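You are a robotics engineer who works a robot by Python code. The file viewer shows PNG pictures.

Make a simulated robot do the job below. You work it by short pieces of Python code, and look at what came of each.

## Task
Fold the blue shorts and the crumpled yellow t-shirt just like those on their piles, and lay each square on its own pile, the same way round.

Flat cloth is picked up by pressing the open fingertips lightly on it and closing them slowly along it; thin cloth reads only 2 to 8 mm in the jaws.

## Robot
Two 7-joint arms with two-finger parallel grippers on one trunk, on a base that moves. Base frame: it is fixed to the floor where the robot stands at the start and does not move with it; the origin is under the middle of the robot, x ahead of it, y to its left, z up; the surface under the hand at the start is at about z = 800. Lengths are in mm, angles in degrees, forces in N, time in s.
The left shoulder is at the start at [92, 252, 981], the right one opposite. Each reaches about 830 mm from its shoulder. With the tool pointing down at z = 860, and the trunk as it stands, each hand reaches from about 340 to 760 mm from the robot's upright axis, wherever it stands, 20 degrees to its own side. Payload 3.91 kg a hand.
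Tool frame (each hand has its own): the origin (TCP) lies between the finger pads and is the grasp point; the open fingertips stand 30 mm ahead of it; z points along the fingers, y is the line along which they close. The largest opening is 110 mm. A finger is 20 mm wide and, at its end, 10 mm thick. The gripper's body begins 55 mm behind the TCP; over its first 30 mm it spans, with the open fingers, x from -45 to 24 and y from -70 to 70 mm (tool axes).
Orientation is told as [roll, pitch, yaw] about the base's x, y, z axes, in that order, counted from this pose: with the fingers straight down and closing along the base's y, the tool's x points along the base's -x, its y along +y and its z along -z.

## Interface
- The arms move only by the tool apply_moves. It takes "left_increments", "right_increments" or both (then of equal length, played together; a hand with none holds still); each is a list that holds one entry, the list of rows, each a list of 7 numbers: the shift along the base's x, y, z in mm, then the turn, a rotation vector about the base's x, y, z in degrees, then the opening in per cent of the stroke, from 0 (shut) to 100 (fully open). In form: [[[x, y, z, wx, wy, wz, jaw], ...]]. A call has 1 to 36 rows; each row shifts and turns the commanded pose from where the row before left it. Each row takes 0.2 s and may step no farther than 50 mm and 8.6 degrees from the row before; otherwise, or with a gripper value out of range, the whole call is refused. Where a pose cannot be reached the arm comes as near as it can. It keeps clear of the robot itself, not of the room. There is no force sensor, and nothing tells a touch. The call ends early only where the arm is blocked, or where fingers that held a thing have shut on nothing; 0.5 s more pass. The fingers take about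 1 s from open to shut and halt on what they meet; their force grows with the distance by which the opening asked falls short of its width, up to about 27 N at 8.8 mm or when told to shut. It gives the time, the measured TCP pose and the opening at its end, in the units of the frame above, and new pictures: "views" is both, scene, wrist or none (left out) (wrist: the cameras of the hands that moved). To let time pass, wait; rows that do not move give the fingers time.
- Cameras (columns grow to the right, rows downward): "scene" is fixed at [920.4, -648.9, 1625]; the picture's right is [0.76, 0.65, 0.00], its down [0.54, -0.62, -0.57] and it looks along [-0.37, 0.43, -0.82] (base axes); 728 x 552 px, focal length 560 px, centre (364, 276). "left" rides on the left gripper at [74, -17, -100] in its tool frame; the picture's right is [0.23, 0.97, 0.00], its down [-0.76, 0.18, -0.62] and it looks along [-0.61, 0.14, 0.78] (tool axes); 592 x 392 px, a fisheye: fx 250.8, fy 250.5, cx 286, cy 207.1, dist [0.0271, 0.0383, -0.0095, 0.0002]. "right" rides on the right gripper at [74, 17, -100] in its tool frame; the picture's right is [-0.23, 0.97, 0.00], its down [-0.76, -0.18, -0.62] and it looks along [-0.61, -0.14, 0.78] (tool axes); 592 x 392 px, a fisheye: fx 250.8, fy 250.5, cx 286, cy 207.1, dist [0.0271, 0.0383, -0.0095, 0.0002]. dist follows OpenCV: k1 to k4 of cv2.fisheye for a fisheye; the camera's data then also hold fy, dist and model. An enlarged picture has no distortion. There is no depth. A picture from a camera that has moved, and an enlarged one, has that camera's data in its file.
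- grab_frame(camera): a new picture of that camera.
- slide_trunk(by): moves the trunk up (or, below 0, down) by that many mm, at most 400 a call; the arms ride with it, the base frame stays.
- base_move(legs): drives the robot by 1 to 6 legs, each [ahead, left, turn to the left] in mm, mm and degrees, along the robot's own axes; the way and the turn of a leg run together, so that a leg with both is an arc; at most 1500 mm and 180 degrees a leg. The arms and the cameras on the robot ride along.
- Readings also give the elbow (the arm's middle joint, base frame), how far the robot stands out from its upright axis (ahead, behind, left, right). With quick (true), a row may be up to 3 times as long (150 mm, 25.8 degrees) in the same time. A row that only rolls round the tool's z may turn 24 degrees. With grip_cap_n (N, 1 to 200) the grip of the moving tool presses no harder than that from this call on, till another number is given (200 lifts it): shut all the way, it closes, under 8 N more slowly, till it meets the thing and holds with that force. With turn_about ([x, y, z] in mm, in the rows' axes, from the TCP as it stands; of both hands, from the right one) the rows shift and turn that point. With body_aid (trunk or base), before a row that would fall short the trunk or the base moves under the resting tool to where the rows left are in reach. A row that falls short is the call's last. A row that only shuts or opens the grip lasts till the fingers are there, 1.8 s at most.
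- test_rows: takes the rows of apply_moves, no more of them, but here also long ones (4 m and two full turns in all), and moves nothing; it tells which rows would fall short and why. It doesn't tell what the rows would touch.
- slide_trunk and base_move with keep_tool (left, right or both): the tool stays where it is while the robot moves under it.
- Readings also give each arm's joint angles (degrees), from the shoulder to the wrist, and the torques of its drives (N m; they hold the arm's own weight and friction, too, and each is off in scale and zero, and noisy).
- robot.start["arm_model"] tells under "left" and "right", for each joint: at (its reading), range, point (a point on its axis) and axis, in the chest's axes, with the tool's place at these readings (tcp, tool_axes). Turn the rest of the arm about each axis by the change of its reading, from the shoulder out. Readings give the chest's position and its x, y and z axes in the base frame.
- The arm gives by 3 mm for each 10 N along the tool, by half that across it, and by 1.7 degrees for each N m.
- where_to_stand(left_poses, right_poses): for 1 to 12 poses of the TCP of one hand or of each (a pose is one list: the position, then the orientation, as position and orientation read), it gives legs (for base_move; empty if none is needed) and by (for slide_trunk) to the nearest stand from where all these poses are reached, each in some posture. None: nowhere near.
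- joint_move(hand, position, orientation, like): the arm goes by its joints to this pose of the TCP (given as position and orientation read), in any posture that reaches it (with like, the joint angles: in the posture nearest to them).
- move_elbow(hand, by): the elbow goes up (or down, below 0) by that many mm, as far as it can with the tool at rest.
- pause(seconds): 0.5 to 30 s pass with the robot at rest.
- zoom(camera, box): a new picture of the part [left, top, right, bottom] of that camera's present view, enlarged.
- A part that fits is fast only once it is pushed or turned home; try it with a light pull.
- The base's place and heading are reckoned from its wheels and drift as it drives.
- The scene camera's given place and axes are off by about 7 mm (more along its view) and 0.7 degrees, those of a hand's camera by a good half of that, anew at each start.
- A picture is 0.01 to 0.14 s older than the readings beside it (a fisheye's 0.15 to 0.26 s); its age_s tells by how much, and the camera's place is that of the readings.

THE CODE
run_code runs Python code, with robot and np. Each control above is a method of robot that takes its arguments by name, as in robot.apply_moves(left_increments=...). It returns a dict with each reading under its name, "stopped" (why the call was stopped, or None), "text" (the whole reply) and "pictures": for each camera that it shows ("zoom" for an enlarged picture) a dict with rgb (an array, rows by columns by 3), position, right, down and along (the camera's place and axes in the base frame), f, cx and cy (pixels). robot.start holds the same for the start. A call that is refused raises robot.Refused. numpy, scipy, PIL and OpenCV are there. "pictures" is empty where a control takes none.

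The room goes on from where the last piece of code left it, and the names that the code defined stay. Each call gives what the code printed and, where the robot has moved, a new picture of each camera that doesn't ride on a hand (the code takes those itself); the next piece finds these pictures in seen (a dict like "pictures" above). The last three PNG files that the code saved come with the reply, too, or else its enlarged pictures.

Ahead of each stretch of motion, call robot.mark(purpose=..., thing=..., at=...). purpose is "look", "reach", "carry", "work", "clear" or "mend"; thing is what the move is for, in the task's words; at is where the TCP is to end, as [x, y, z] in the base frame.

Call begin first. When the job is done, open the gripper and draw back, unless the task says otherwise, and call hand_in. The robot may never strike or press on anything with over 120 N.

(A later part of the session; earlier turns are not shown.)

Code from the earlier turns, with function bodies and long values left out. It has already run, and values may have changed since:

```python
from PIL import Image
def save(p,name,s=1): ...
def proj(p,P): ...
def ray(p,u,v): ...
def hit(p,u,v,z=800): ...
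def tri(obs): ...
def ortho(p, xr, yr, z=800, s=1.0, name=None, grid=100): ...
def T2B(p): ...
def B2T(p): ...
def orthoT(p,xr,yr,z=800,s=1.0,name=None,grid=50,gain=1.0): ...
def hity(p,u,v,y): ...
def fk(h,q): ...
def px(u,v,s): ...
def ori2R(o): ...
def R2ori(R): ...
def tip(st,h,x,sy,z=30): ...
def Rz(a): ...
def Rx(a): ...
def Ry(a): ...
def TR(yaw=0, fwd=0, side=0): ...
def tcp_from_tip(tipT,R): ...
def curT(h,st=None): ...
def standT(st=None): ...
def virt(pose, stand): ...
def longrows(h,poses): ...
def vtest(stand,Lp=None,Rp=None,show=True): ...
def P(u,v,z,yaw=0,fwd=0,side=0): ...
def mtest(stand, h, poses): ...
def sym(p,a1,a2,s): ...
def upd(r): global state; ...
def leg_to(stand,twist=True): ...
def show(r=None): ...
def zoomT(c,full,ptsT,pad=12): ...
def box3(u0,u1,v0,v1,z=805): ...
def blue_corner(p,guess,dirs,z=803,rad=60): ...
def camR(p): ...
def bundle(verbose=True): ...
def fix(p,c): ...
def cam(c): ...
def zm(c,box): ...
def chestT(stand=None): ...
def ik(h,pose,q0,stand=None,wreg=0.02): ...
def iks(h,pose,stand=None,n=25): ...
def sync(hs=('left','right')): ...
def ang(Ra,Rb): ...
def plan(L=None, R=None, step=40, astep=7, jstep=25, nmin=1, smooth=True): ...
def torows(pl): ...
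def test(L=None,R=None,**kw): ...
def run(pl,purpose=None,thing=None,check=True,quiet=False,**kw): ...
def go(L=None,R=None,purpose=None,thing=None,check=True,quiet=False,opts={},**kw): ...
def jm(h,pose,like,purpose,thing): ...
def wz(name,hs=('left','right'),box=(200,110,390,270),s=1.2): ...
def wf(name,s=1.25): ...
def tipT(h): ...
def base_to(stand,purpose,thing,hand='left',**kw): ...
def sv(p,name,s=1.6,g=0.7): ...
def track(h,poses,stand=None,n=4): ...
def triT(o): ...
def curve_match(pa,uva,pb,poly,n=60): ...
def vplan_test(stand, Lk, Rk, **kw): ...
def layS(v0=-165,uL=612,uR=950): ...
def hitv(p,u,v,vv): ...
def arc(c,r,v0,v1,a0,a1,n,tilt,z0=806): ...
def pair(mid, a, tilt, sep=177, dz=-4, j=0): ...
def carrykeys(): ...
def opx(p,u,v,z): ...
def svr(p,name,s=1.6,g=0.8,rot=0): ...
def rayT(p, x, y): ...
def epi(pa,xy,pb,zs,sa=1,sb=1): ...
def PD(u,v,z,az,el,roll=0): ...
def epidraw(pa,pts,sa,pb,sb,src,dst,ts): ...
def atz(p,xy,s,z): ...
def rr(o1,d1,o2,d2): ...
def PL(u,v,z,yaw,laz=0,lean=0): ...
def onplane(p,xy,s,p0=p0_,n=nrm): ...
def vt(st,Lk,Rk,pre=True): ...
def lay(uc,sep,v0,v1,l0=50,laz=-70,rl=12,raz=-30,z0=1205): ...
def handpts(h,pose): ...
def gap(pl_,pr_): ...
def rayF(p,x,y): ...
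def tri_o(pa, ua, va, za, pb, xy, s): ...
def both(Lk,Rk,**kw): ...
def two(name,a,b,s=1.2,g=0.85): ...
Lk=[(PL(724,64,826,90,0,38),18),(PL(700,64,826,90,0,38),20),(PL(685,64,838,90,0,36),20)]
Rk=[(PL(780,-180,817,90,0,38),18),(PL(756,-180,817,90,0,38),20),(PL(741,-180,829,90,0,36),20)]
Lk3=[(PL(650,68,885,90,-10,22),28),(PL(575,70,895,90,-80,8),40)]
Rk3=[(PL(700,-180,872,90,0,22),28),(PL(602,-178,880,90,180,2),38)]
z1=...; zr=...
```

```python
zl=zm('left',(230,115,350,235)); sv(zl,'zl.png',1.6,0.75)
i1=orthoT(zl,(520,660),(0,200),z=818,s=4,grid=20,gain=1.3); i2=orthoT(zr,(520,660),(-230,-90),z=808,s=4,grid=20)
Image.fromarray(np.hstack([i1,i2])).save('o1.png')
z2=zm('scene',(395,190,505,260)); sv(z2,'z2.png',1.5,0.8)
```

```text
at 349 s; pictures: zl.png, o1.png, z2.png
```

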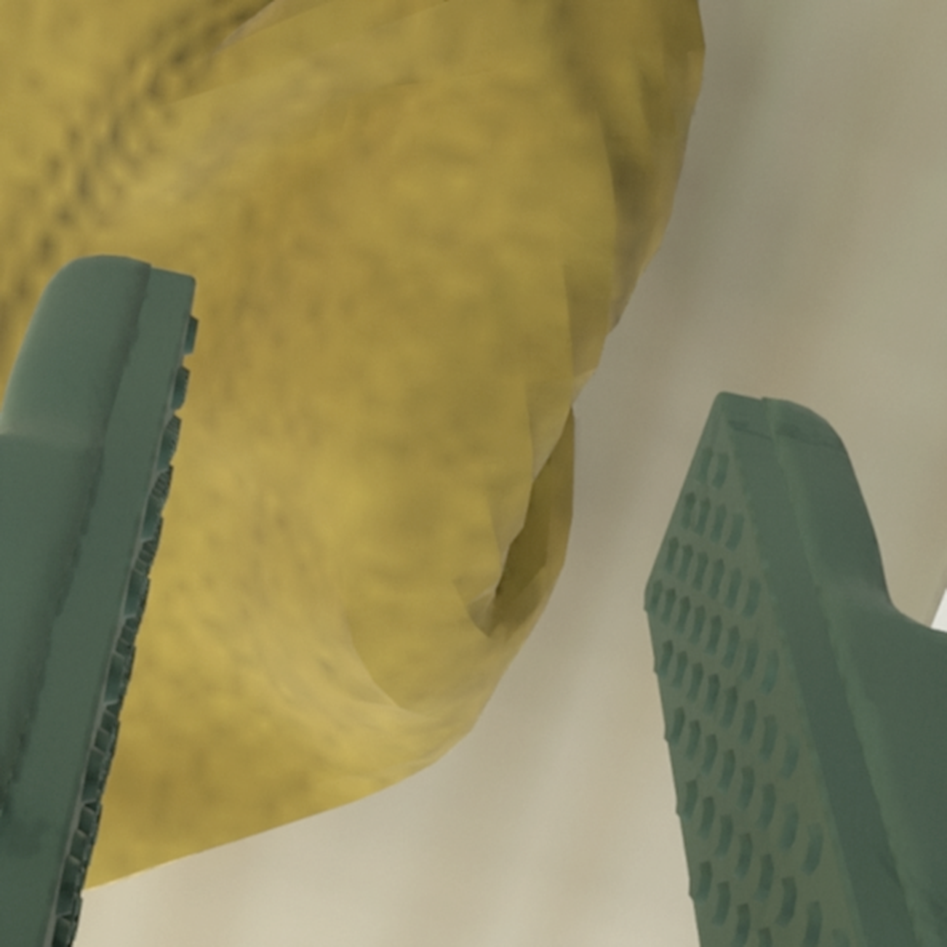

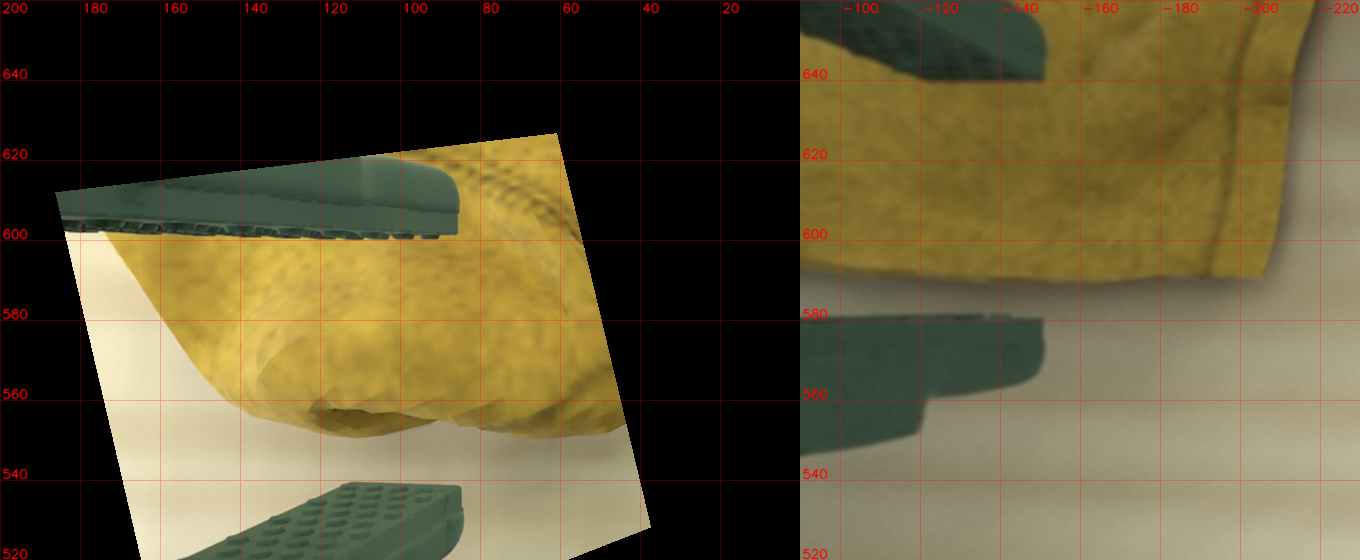

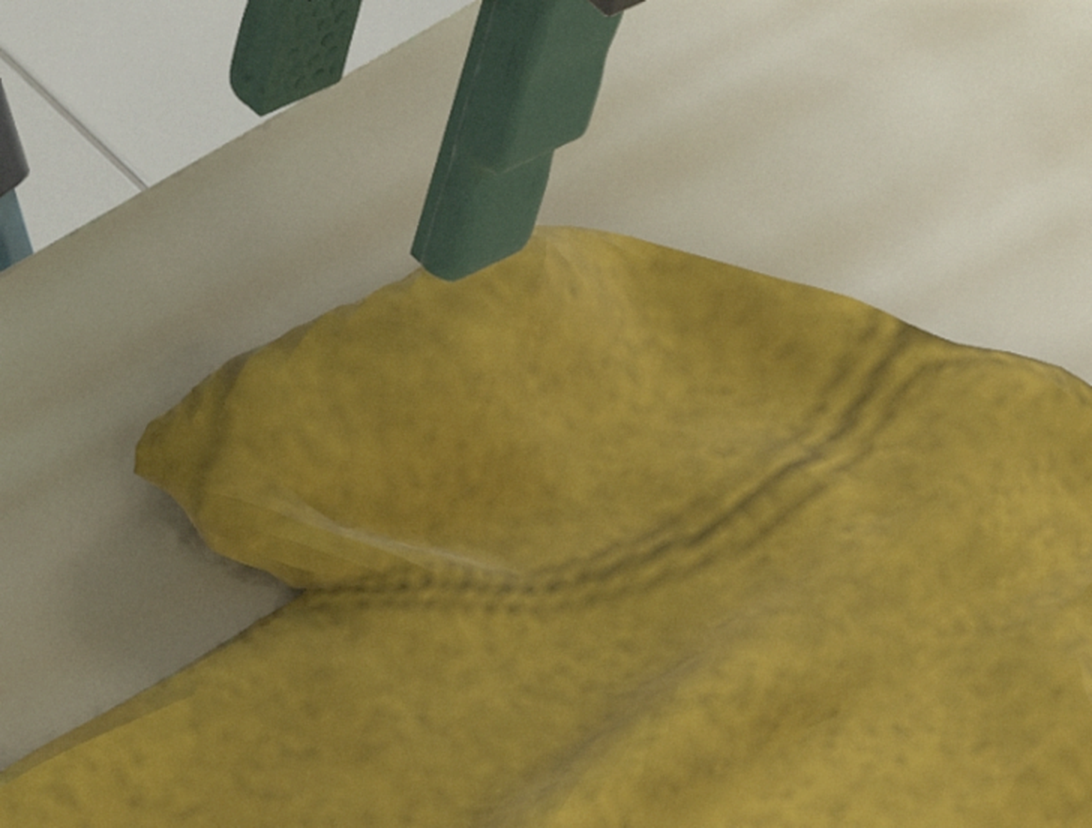

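```python
Lk=[(PL(562,72,848,90,-20,6),42),(PL(562,72,807.5,90,-10,7),42)]
Rk=[(PL(600,-183,835,90,0,2),36),(PL(600,-184,800.5,90,0,3),36)]
Lk2=[(PL(577,72,807,90,-10,6),12)]; Rk2=[(PL(612,-184,800.3,90,0,2),12)]
if test(L=Lk+Lk2,R=Rk+Rk2,step=16):
    go(L=Lk,R=Rk,step=20,purpose='reach',thing='yellow t-shirt (near cuff and near hem corner)')
    two('p1.png',zm('left',(190,60,390,260)),zm('right',(190,60,390,260)),g=0.75)
```

```text
8 rows: every row is in reach
350.5 left tip [563.3  72.5 807.1] err [ 1.3  0.4 -0.4] 0.1 w 42.2 q [117.3, 0.2, -122.4, 127.3, -114.2, 65.9, 43.6] tq [12.41, 0.5, 6.93, 1.23]
350.5 right tip [ 601.2 -185.   800.1] err [ 1.1 -0.9 -0.4] 0.2 w 36.7 q [111.9, 61.1, -124.8, 139.6, 57.0, -67.9, -4.5] tq [6.59, 1.06, 5.15, 2.27]
at 350 s; pictures: scene, p1.png
```

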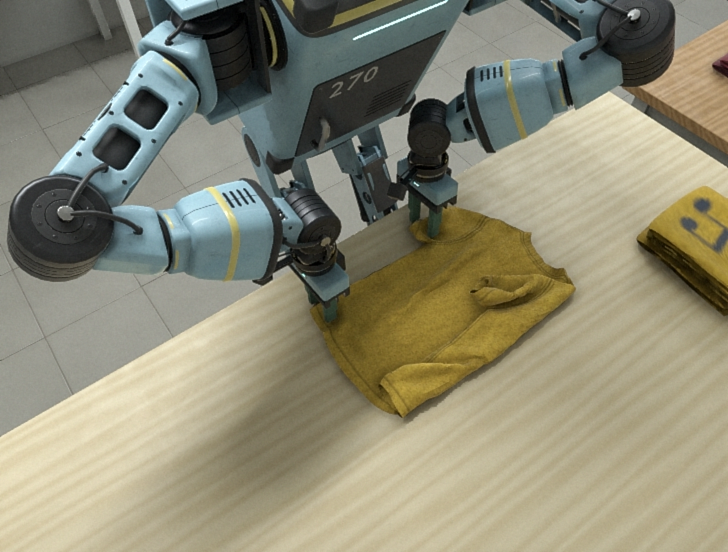

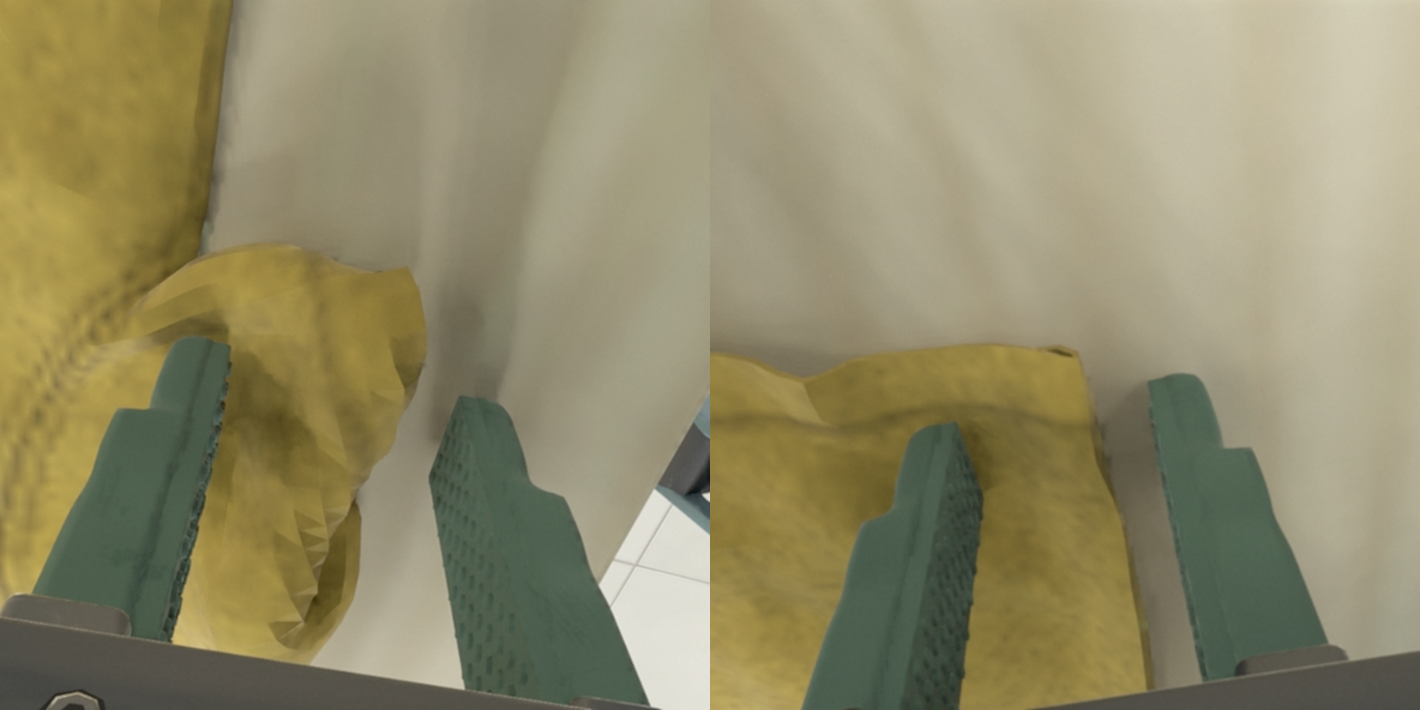

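```python
Lk=[(PL(562,72,805,90,-10,7),42),(PL(577,72,804.3,90,-10,6),12)]
Rk=[(PL(600,-184,797.7,90,0,3),36),(PL(612,-184,797.8,90,0,2),12)]
go(L=Lk,R=Rk,step=3,jstep=6,smooth=False,purpose='work',thing='yellow t-shirt (pinch the near side)')
go(L=[(PL(580,72,805.5,90,-10,6),0)],R=[(PL(615,-184,799,90,0,2),0)],smooth=False)
two('p1.png',zm('left',(190,60,390,260)),zm('right',(190,60,390,260)),g=0.75)
```

```text
352.2 left tip [577.9  72.4 805. ] err [0.9 0.4 0.7] 0.1 w 11.9 q [117.5, 1.7, -122.4, 124.9, -112.1, 64.3, 39.1] tq [13.21, 0.42, 6.59, 0.65]
352.2 right tip [ 612.4 -184.5  799.7] err [ 0.3 -0.5  1.9] 0.3 w 11.2 q [112.3, 60.0, -123.7, 136.8, 60.6, -67.3, -6.7] tq [6.41, 0.68, 4.33, 0.19]
353.1 left tip [581.5  72.4 805.7] err [1.5 0.4 0.2] 0.1 w 4.1 q [117.7, 2.0, -122.3, 124.6, -111.7, 64.1, 38.5] tq [12.56, 0.56, 6.77, 1.19]
353.1 right tip [ 616.3 -184.8  799.8] err [ 1.2 -0.7  0.8] 0.3 w 3.4 q [112.4, 59.9, -123.6, 136.3, 60.9, -67.2, -7.1] tq [6.31, 0.88, 4.41, 0.99]
at 353 s; pictures: scene, p1.png
```

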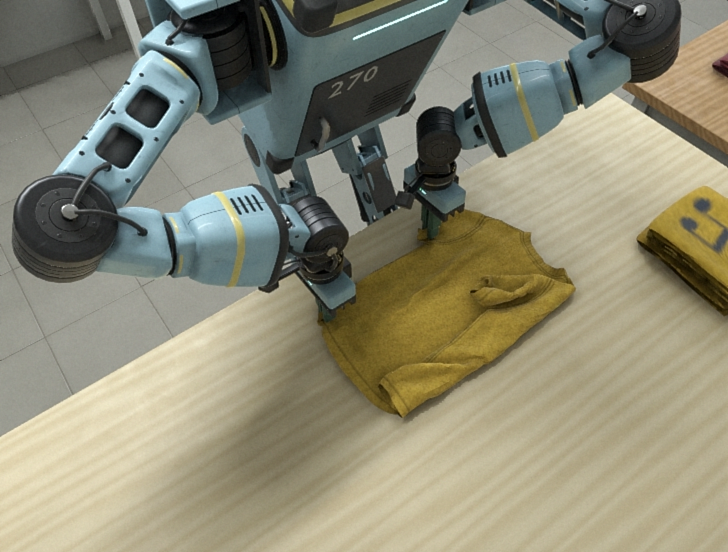

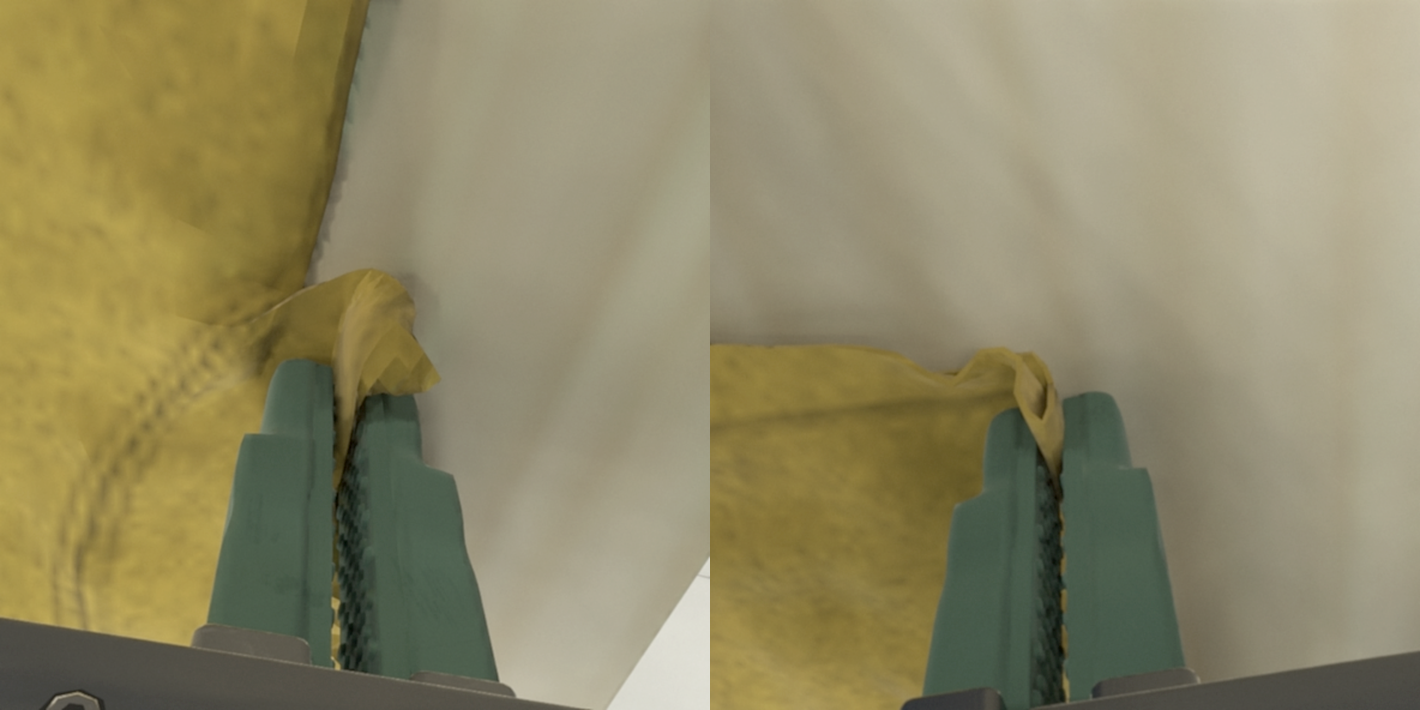

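```python
Lk=[(PL(584,72,830,90,0,3),0),(PL(610,73,864,90,180,5),0),(PL(655,74,882,90,180,16),0),(PL(703,74,875,90,180,26),0),(PL(742,73,846,90,180,34),0)]
Rk=[(PL(618,-184,813,90,0,0),0),(PL(632,-185,829,90,180,7),0),(PL(655,-186,837,90,180,17),0),(PL(680,-187,832,90,180,27),0),(PL(698,-187,816,90,180,35),0)]
go(L=Lk,R=Rk,step=15,astep=4,purpose='work',thing='yellow t-shirt (fold the near side in)')
S1=cam('scene'); z1=zm('scene',(340,200,610,450)); sv(z1,'z1.png',1.7,1.0)
zl=zm('left',(130,0,450,260)); zr=zm('right',(130,20,450,280)); two('p1.png',zl,zr,1.3,0.8)
orthoT([zl],(600,880),(-100,230),z=813,s=3,grid=20,name='o1.png')
```

```text
357.0 left tip [743.6  72.9 845.5] err [ 1.5 -0.1 -0.5] 0.2 w 4.1 q [106.7, 2.1, -106.9, 59.7, -58.8, 91.1, -36.1] tq [19.65, 0.03, 7.41, -0.31]
357.0 right tip [ 699.8 -188.1  815.3] err [ 1.8 -1.  -0.7] 0.2 w 3.1 q [109.2, 39.9, -114.5, 87.9, 113.1, -87.7, -47.6] tq [12.06, 1.44, 6.73, 0.0]
at 357 s; pictures: scene, z1.png, p1.png, o1.png
```

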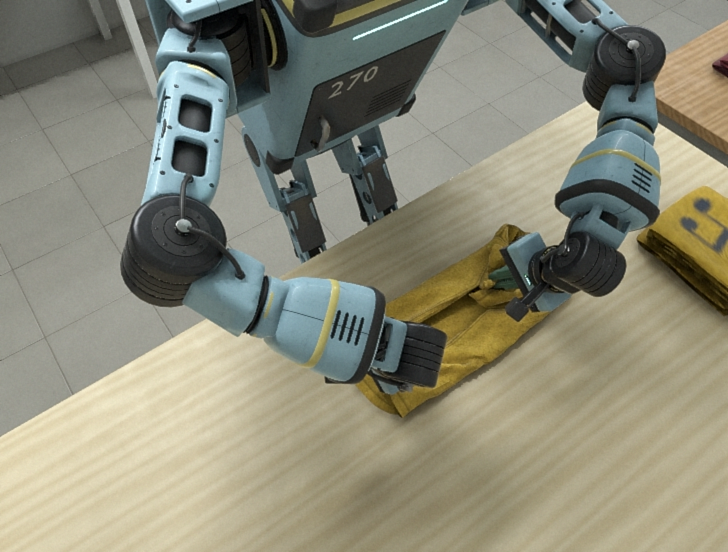

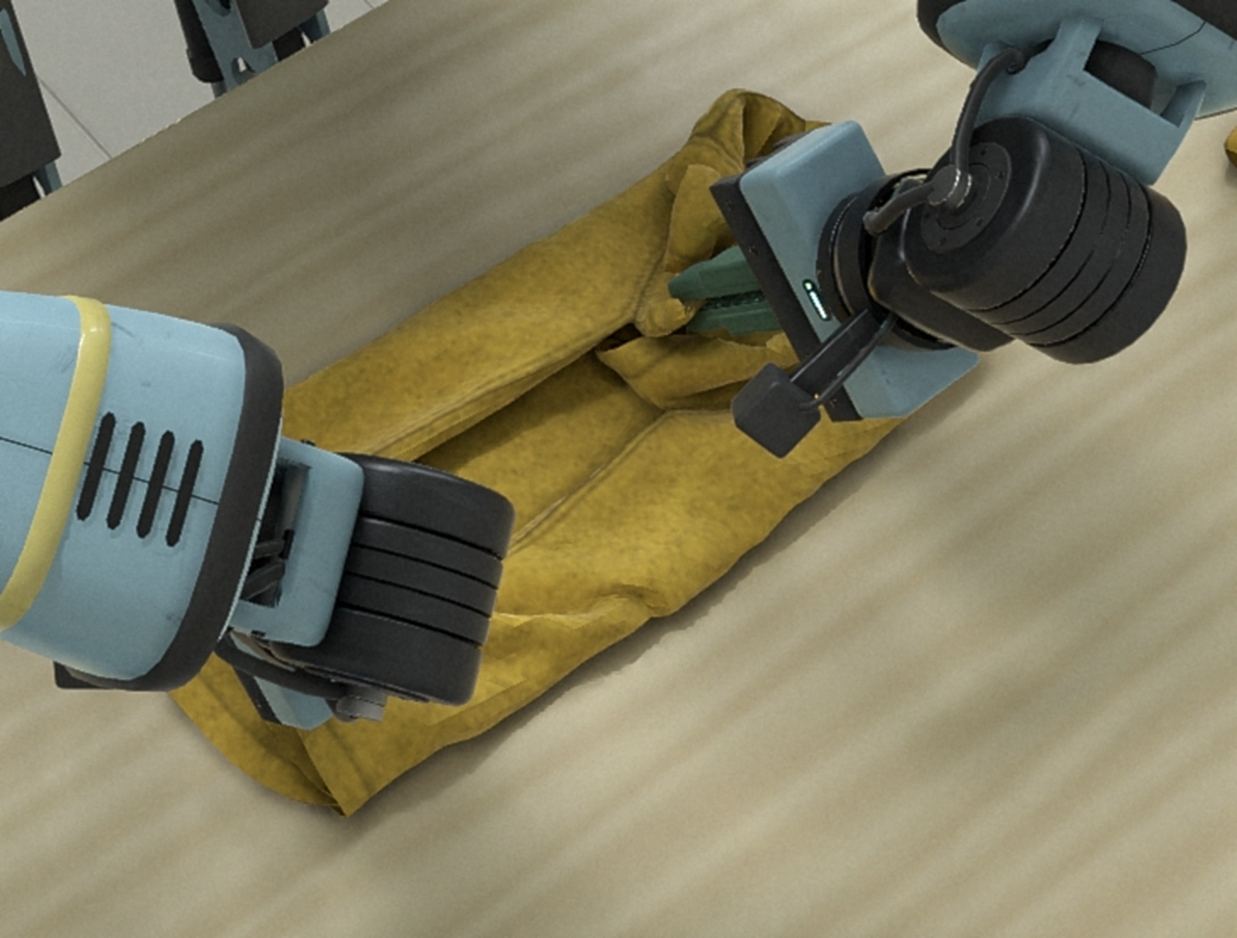

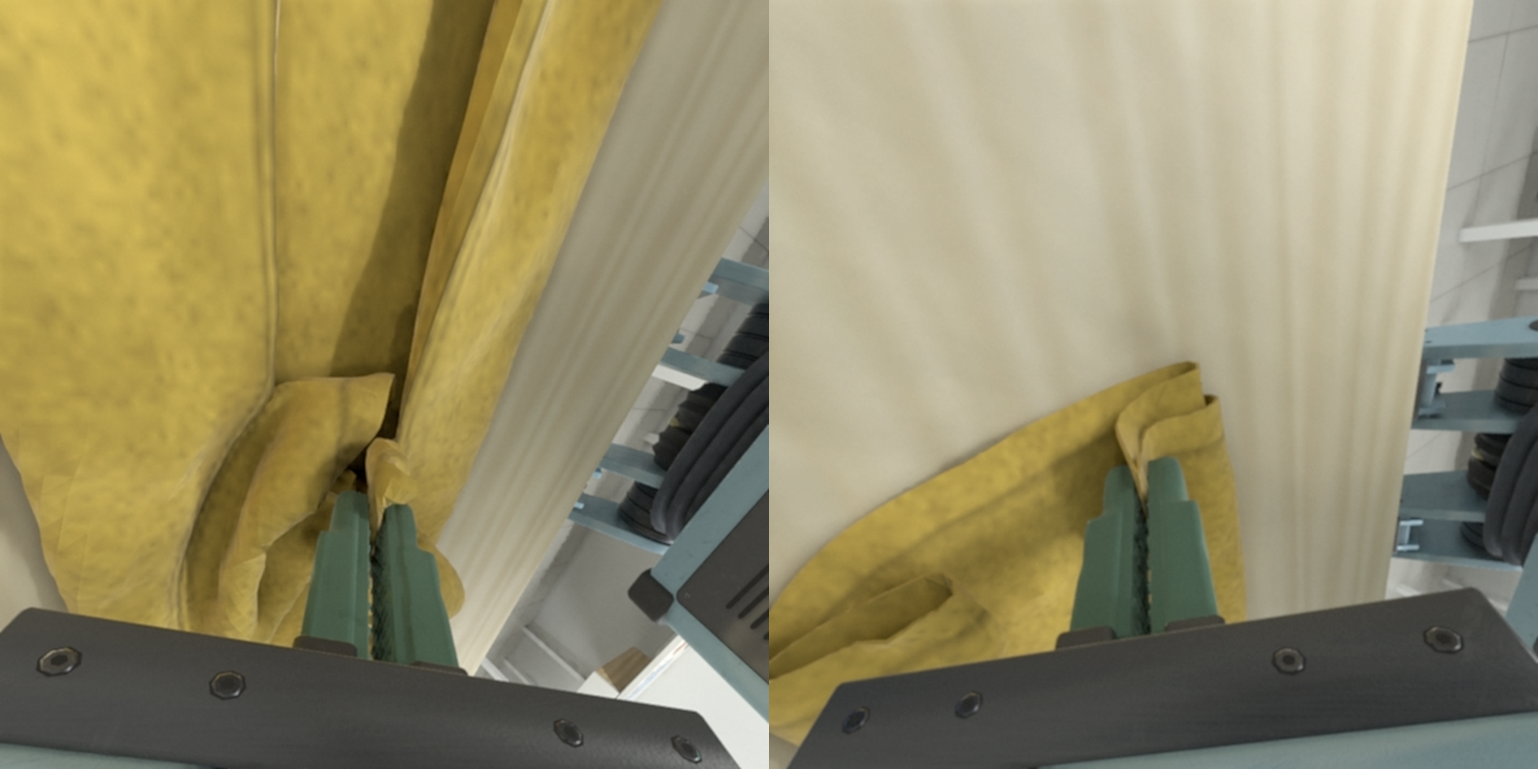

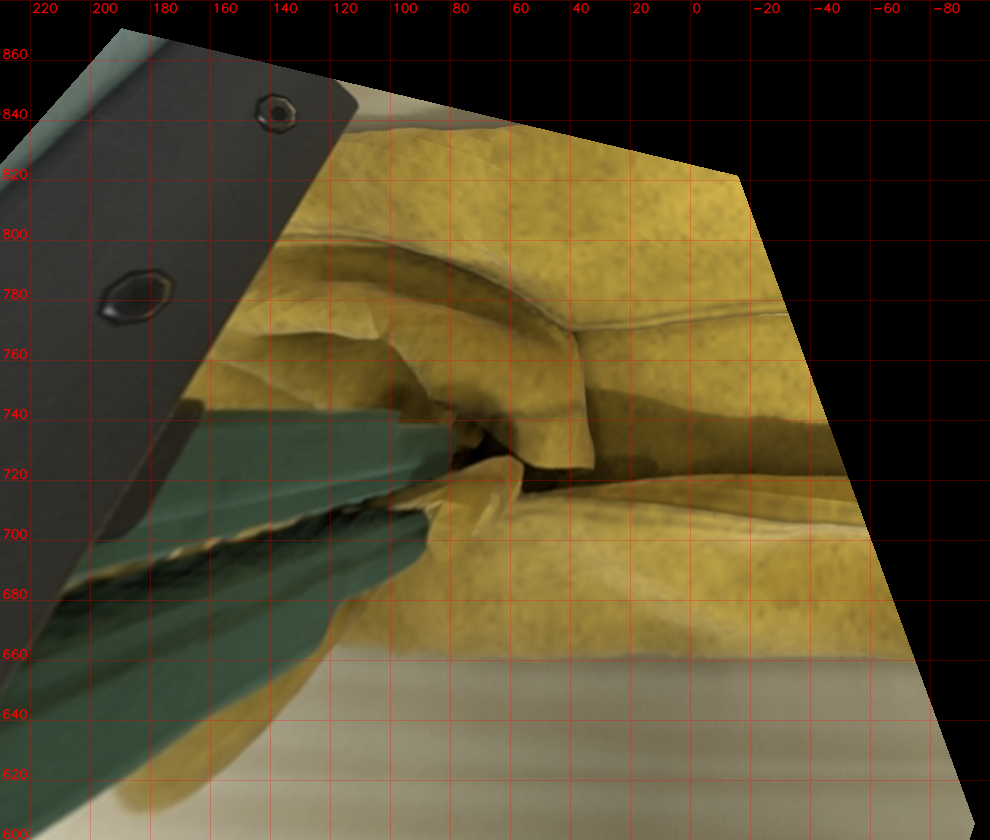

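```python
z2=zm('scene',(460,210,560,300)); sv(z2,'z2.png',1.7,0.8)
orthoT(z1,(600,880),(-250,230),z=813,s=2.6,grid=20,name='o1.png')
orthoT(zr,(600,880),(-250,-50),z=810,s=3,grid=20,name='o2.png')
```

```text
at 357 s; pictures: z2.png, o1.png, o2.png
```

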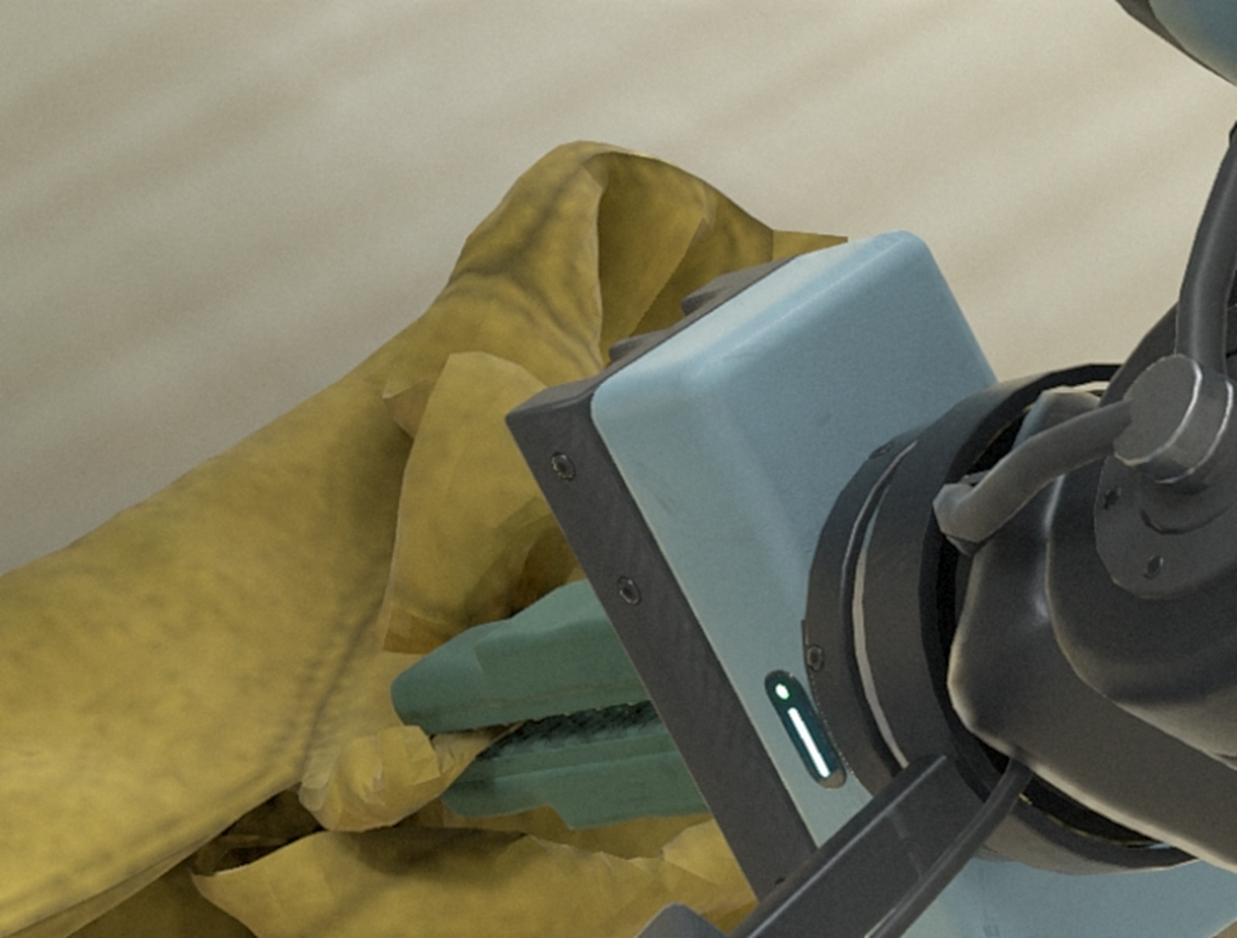

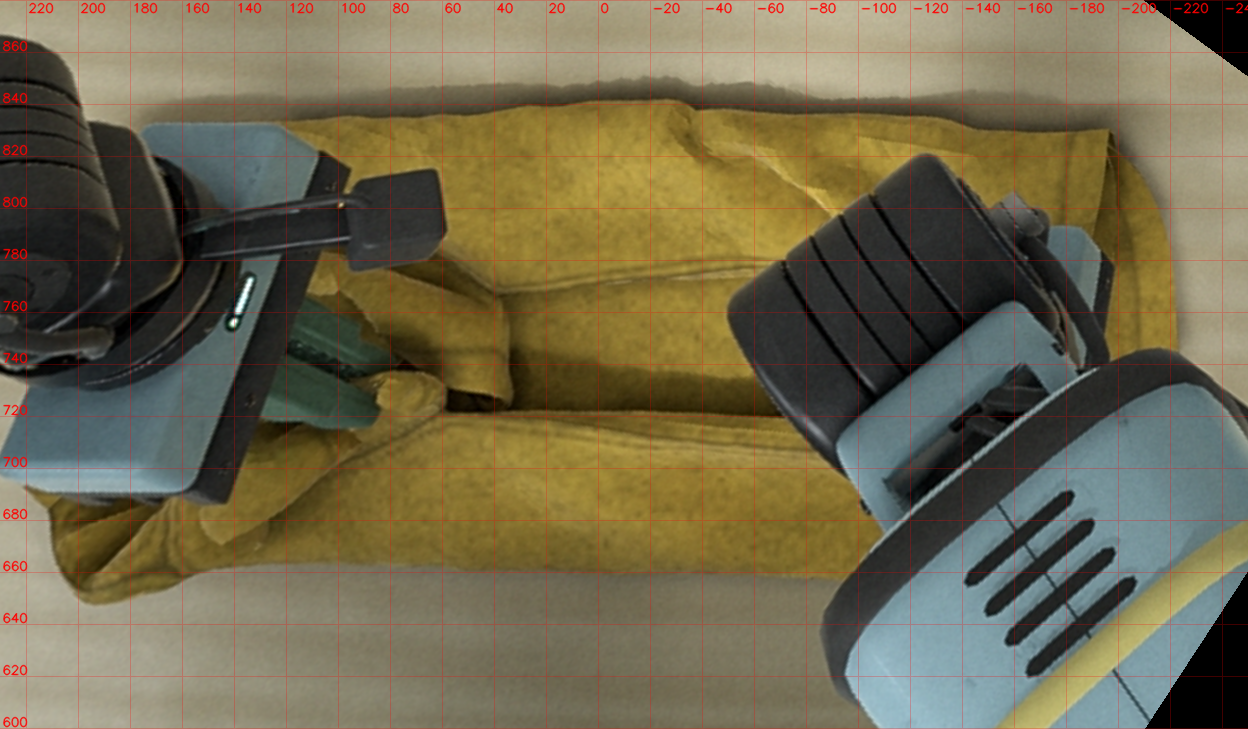

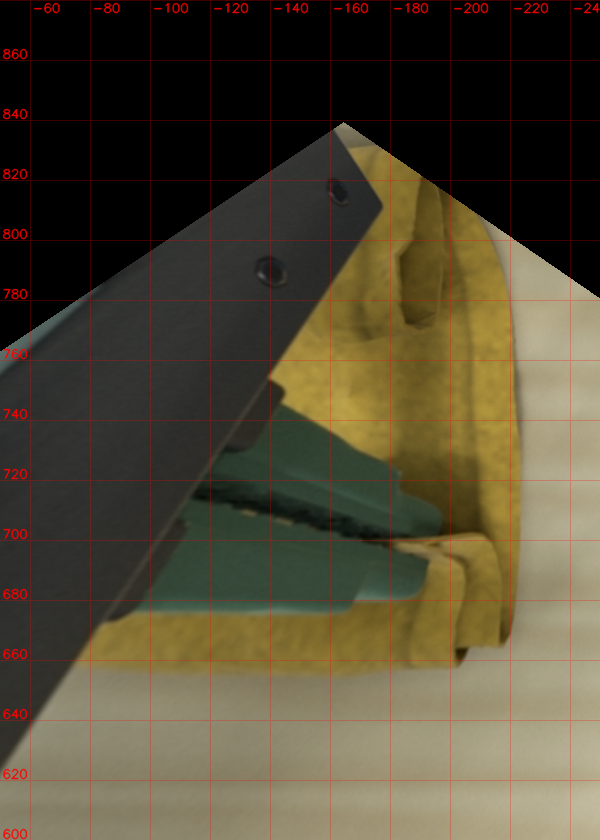

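```python
Lk=[(PL(748,60,838,90,180,34),0),(PL(752,60,841,90,180,34),20),(PL(778,62,841,90,180,34),22),(PL(792,66,853,90,180,32),22)]
Rk=[(PL(698,-187,813,90,180,35),0),(PL(702,-187,816,90,180,35),18),(PL(726,-187,816,90,180,35),20),(PL(738,-187,828,90,180,33),20)]
Lk3=[(PL(785,100,900,90,180,18),28),(PL(745,150,925,90,180,4),34)]
Rk3=[(PL(740,-170,880,85,180,20),26),(PL(700,-130,930,70,180,2),34)]
if test(L=Lk+Lk3,R=Rk+Rk3):
    go(L=Lk,R=Rk,step=11,jstep=10,purpose='clear',thing='yellow t-shirt (let the near side go)',quiet=True)
    go(L=Lk3,R=Rk3,step=30,astep=6,purpose='reach',thing='yellow t-shirt (shoulders)')
    S1=cam('scene'); z1=zm('scene',(340,200,610,450)); sv(z1,'z1.png',1.7,1.0)
    zl=zm('left',(150,0,450,260)); zr=zm('right',(130,0,450,280)); two('p1.png',zl,zr,1.3,0.8)
    z2=zm('scene',(460,215,590,330)); sv(z2,'z2.png',1.7,0.9)
```

```text
9 rows: every row is in reach
361.7 left tip [746.7 149.4 924. ] err [ 1.8 -0.4 -1. ] 0.4 w 35.0 q [127.5, 23.4, -112.0, 103.9, -76.3, 72.1, -14.5] tq [17.45, -0.02, 8.95, -1.65]
361.7 right tip [ 701.5 -131.4  928.6] err [ 1.4 -1.3 -1.4] 0.1 w 34.0 q [130.4, 46.9, -114.3, 123.1, 95.5, -74.7, 2.4] tq [10.08, -1.62, 7.48, -1.2]
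at 362 s; pictures: scene, z1.png, p1.png, z2.png
```

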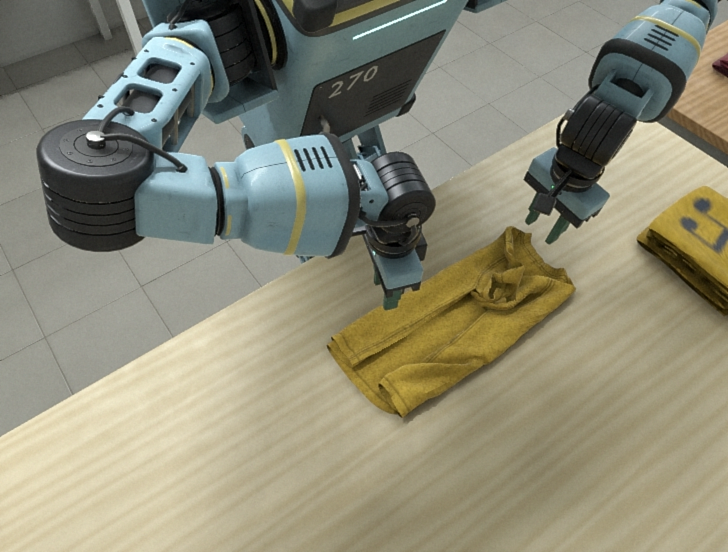

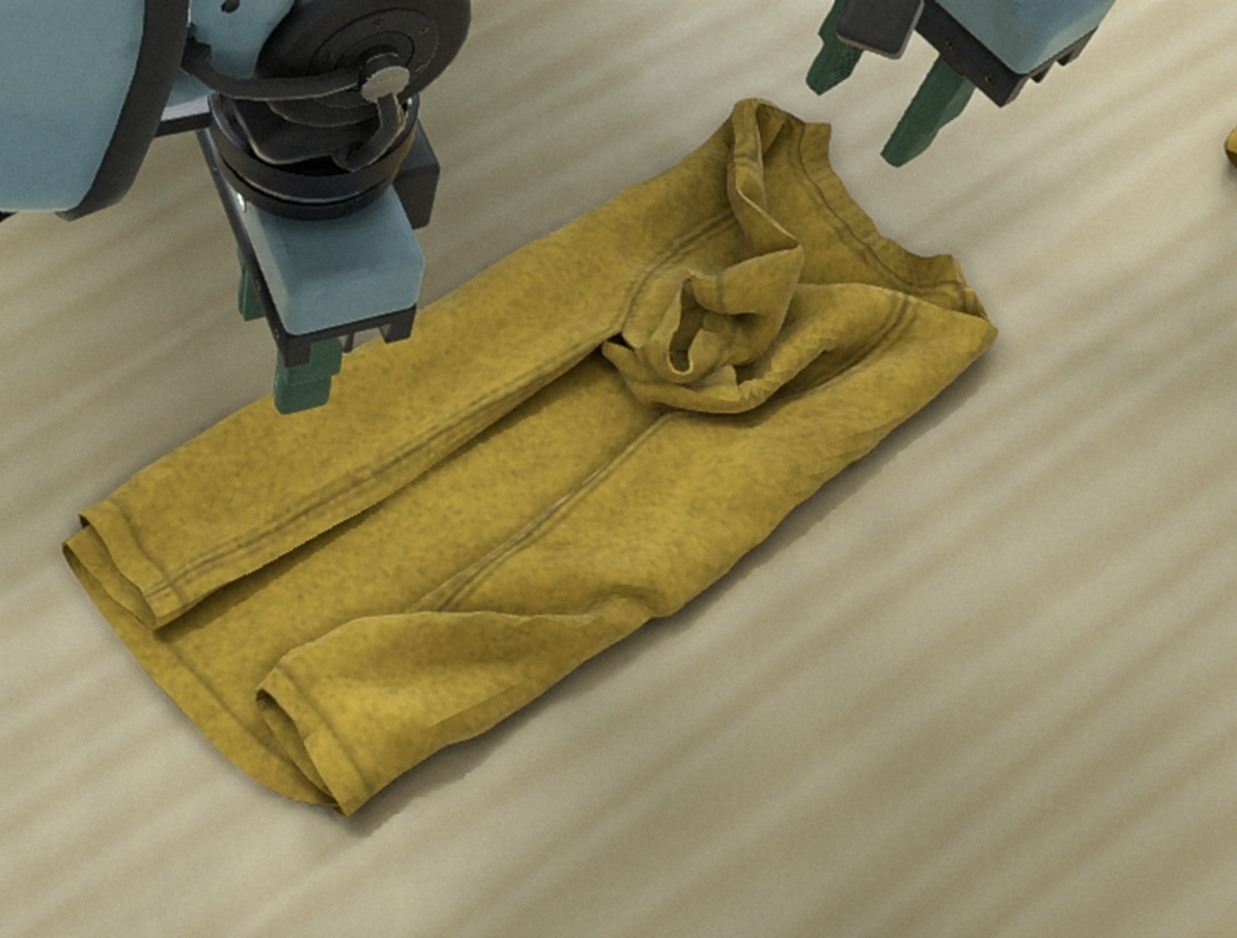

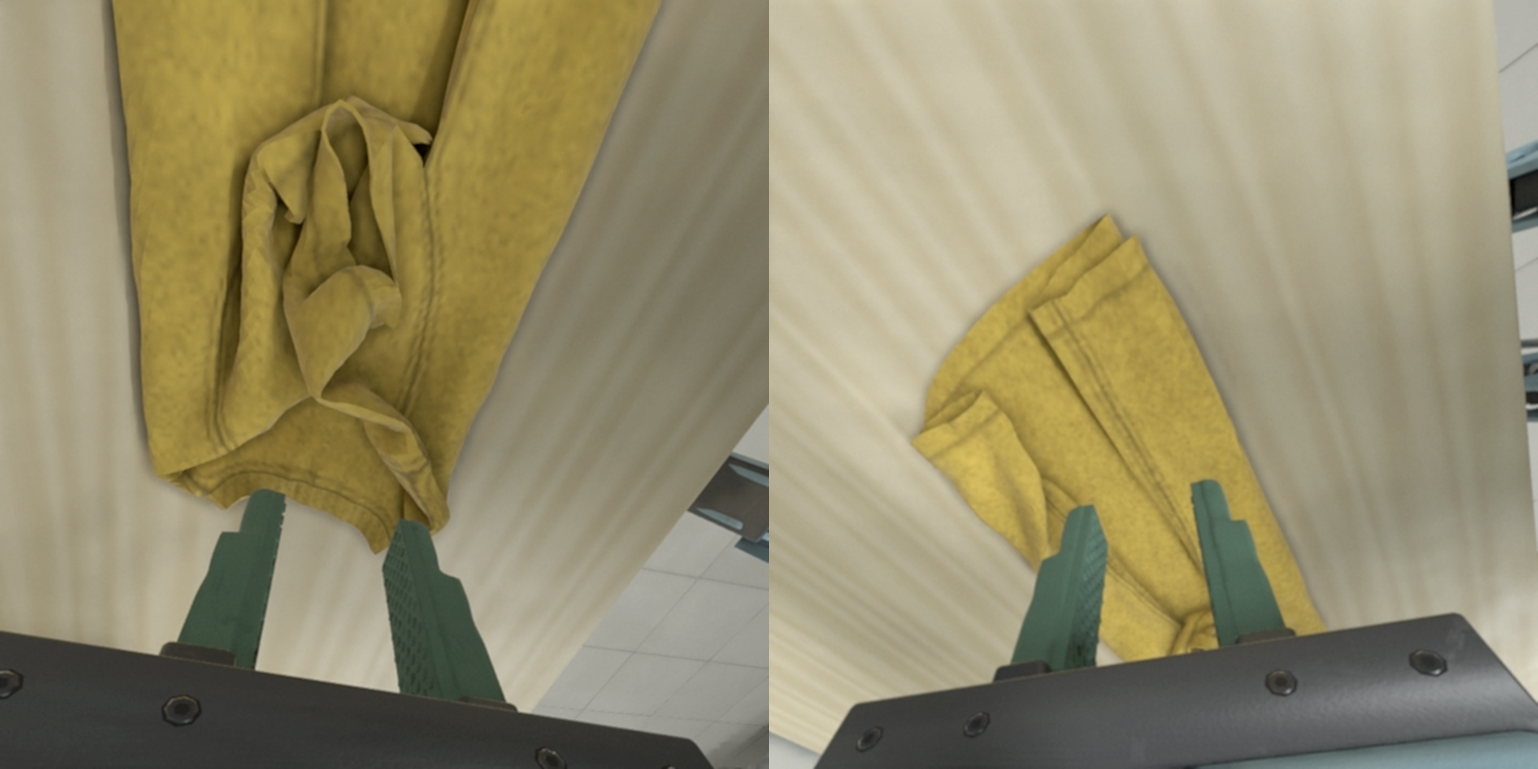

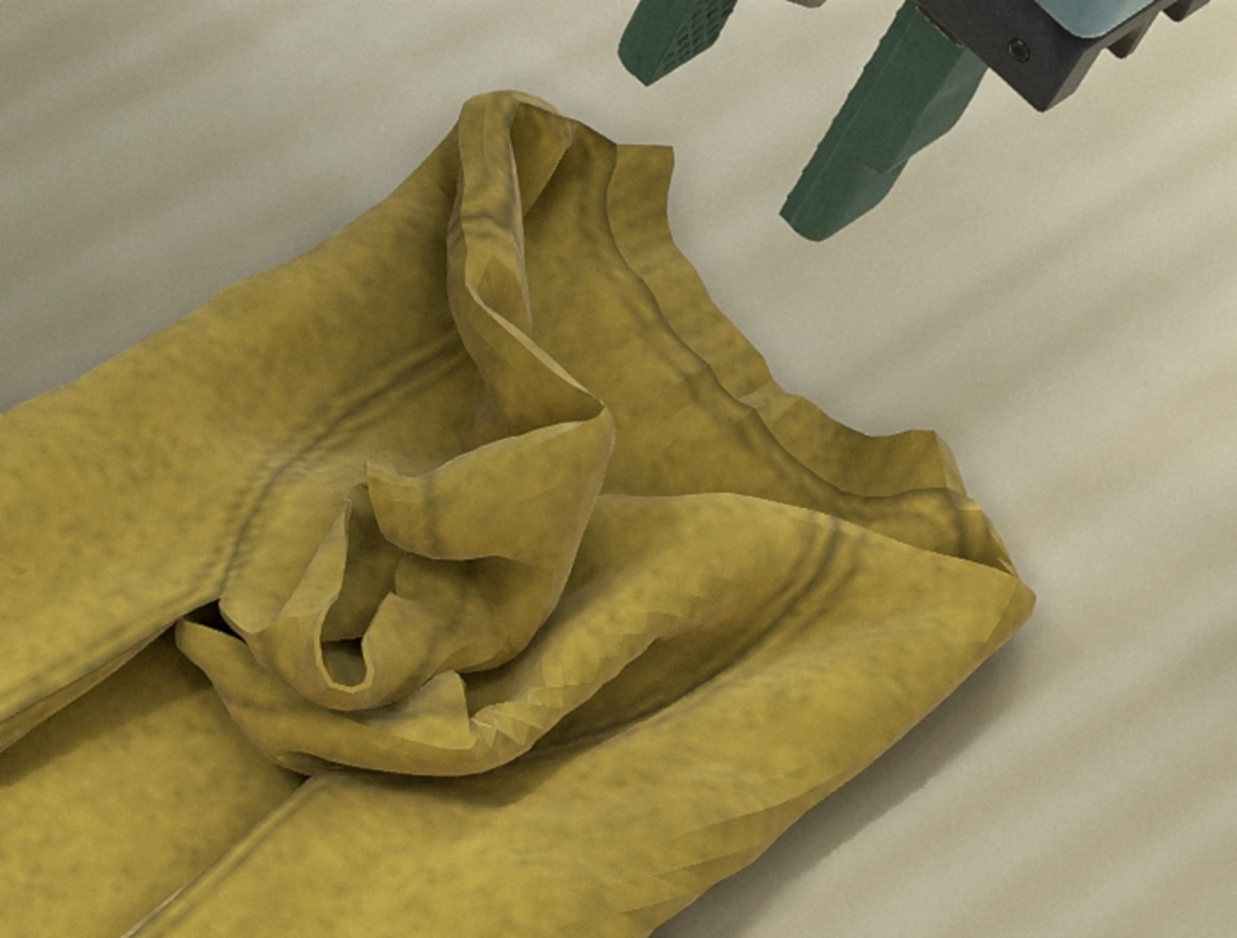

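```python
zl=zm('left',(225,10,345,170)); sv(zl,'zl.png',1.8,0.85)
OFF=np.array([6.,-1,0])   # robot frame minus scene frame, from the table's edge and the shirt's corners
def shiftp(p,off):
    q=dict(p); q['position']=np.array(p['position'],float)+(T2B(np.array(off,float))-T2B(np.zeros(3))); return q
z2s=shiftp(z2,OFF)
orthoT(zl,(640,860),(20,230),z=835,s=4.5,grid=20,name='o1.png')
```

```text
at 362 s; pictures: zl.png, o1.png
```

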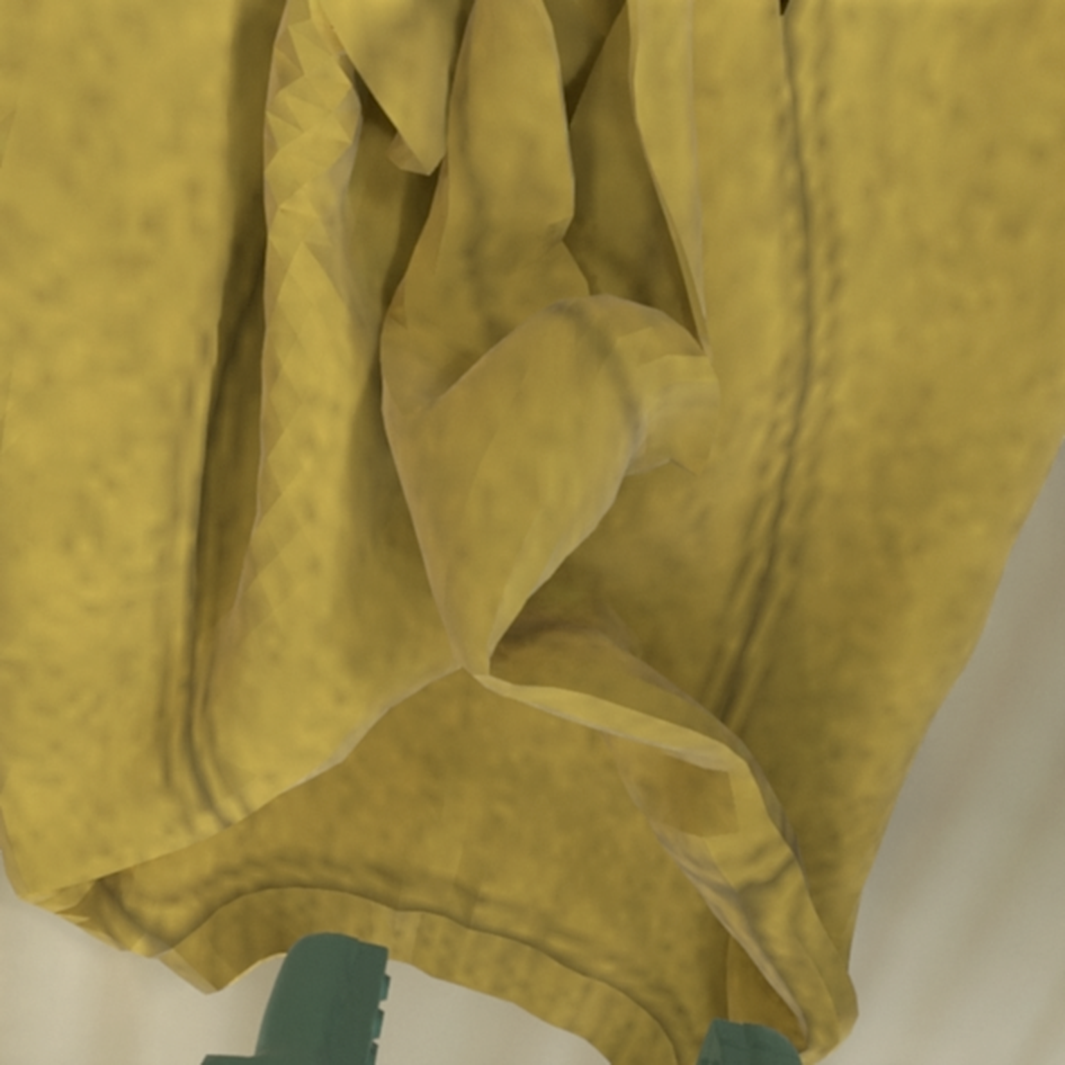

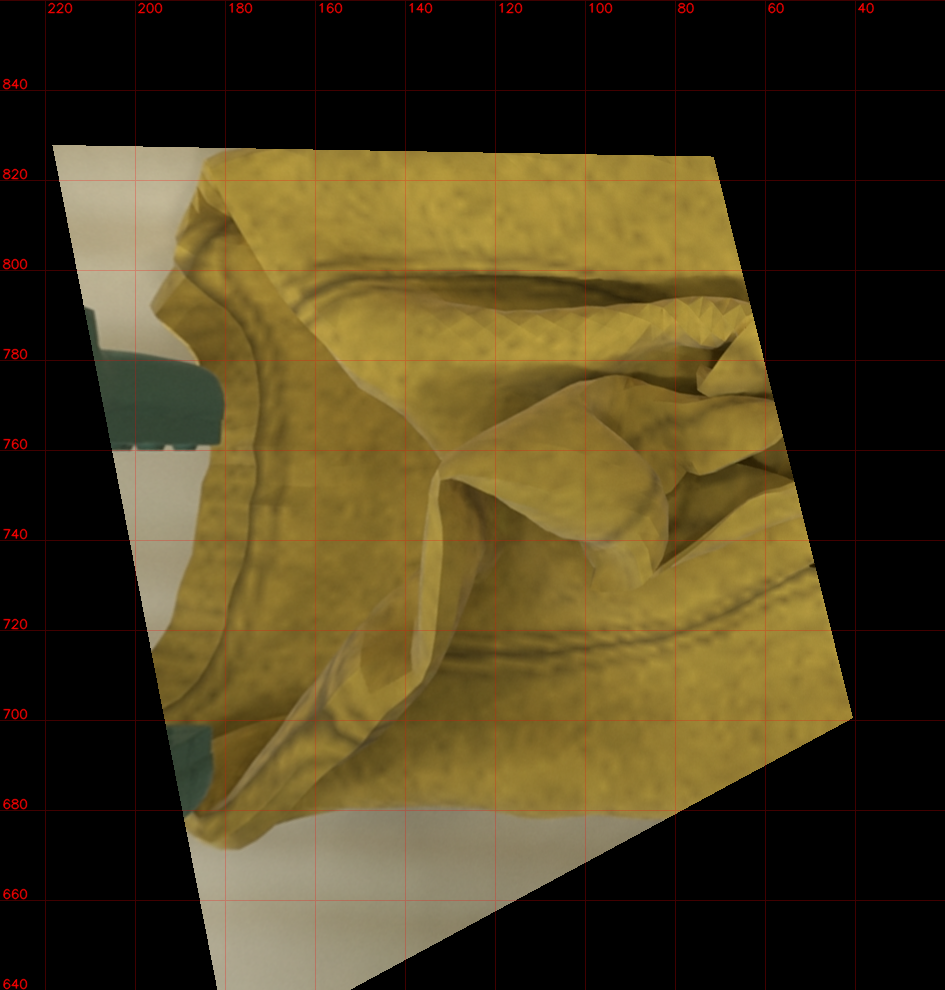

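```python
for nm,a_,b_ in [('kink',(488,674),(604,408)),('cuff corner',(697,473),(367,462)),('hem line top',(630,470),(428,480)),('cuff edge',(705,350),(384,535)),('cuff notch',(560,238),(392,595)),('A corner',(430,172),(458,675)),('shoulder pt',(765,885),(490,218)),('bump',(735,765),(470,288)),('collar far',(210,990),(935,432)),('A shoulder',(222,825),(825,518)),('far corner',(25,895),(1033,595))]:
    print(nm,triT([(zl,*px(*a_,1.8)),(z2s,*px(*b_,1.7))]))
```

```text
kink (array([754.7, 129.5, 846.1]), array([0.1, 0.1]))
cuff corner (array([724.4, 100. , 814.9]), array([1., 1.]))
hem line top (array([737.5, 101.7, 823.2]), array([0.2, 0.2]))
cuff edge (array([735.2,  86.3, 818.5]), array([5.5, 5.5]))
cuff notch (array([753.9,  77. , 820. ]), array([0.5, 0.5]))
A corner (array([774.3,  74.9, 817.7]), array([1.1, 1.1]))
shoulder pt (array([697.2, 157.4, 831. ]), array([0.5, 0.5]))
bump (array([710.4, 137.3, 834.8]), array([0.2, 0.2]))
collar far (array([792.3, 202.8, 820.1]), array([0.8, 0.8]))
A shoulder (array([792.6, 171.8, 814. ]), array([1.6, 1.6]))
far corner (array([829.7, 197.5, 806.5]), array([0.2, 0.2]))
at 362 s; pictures: none, as the robot has not moved
```

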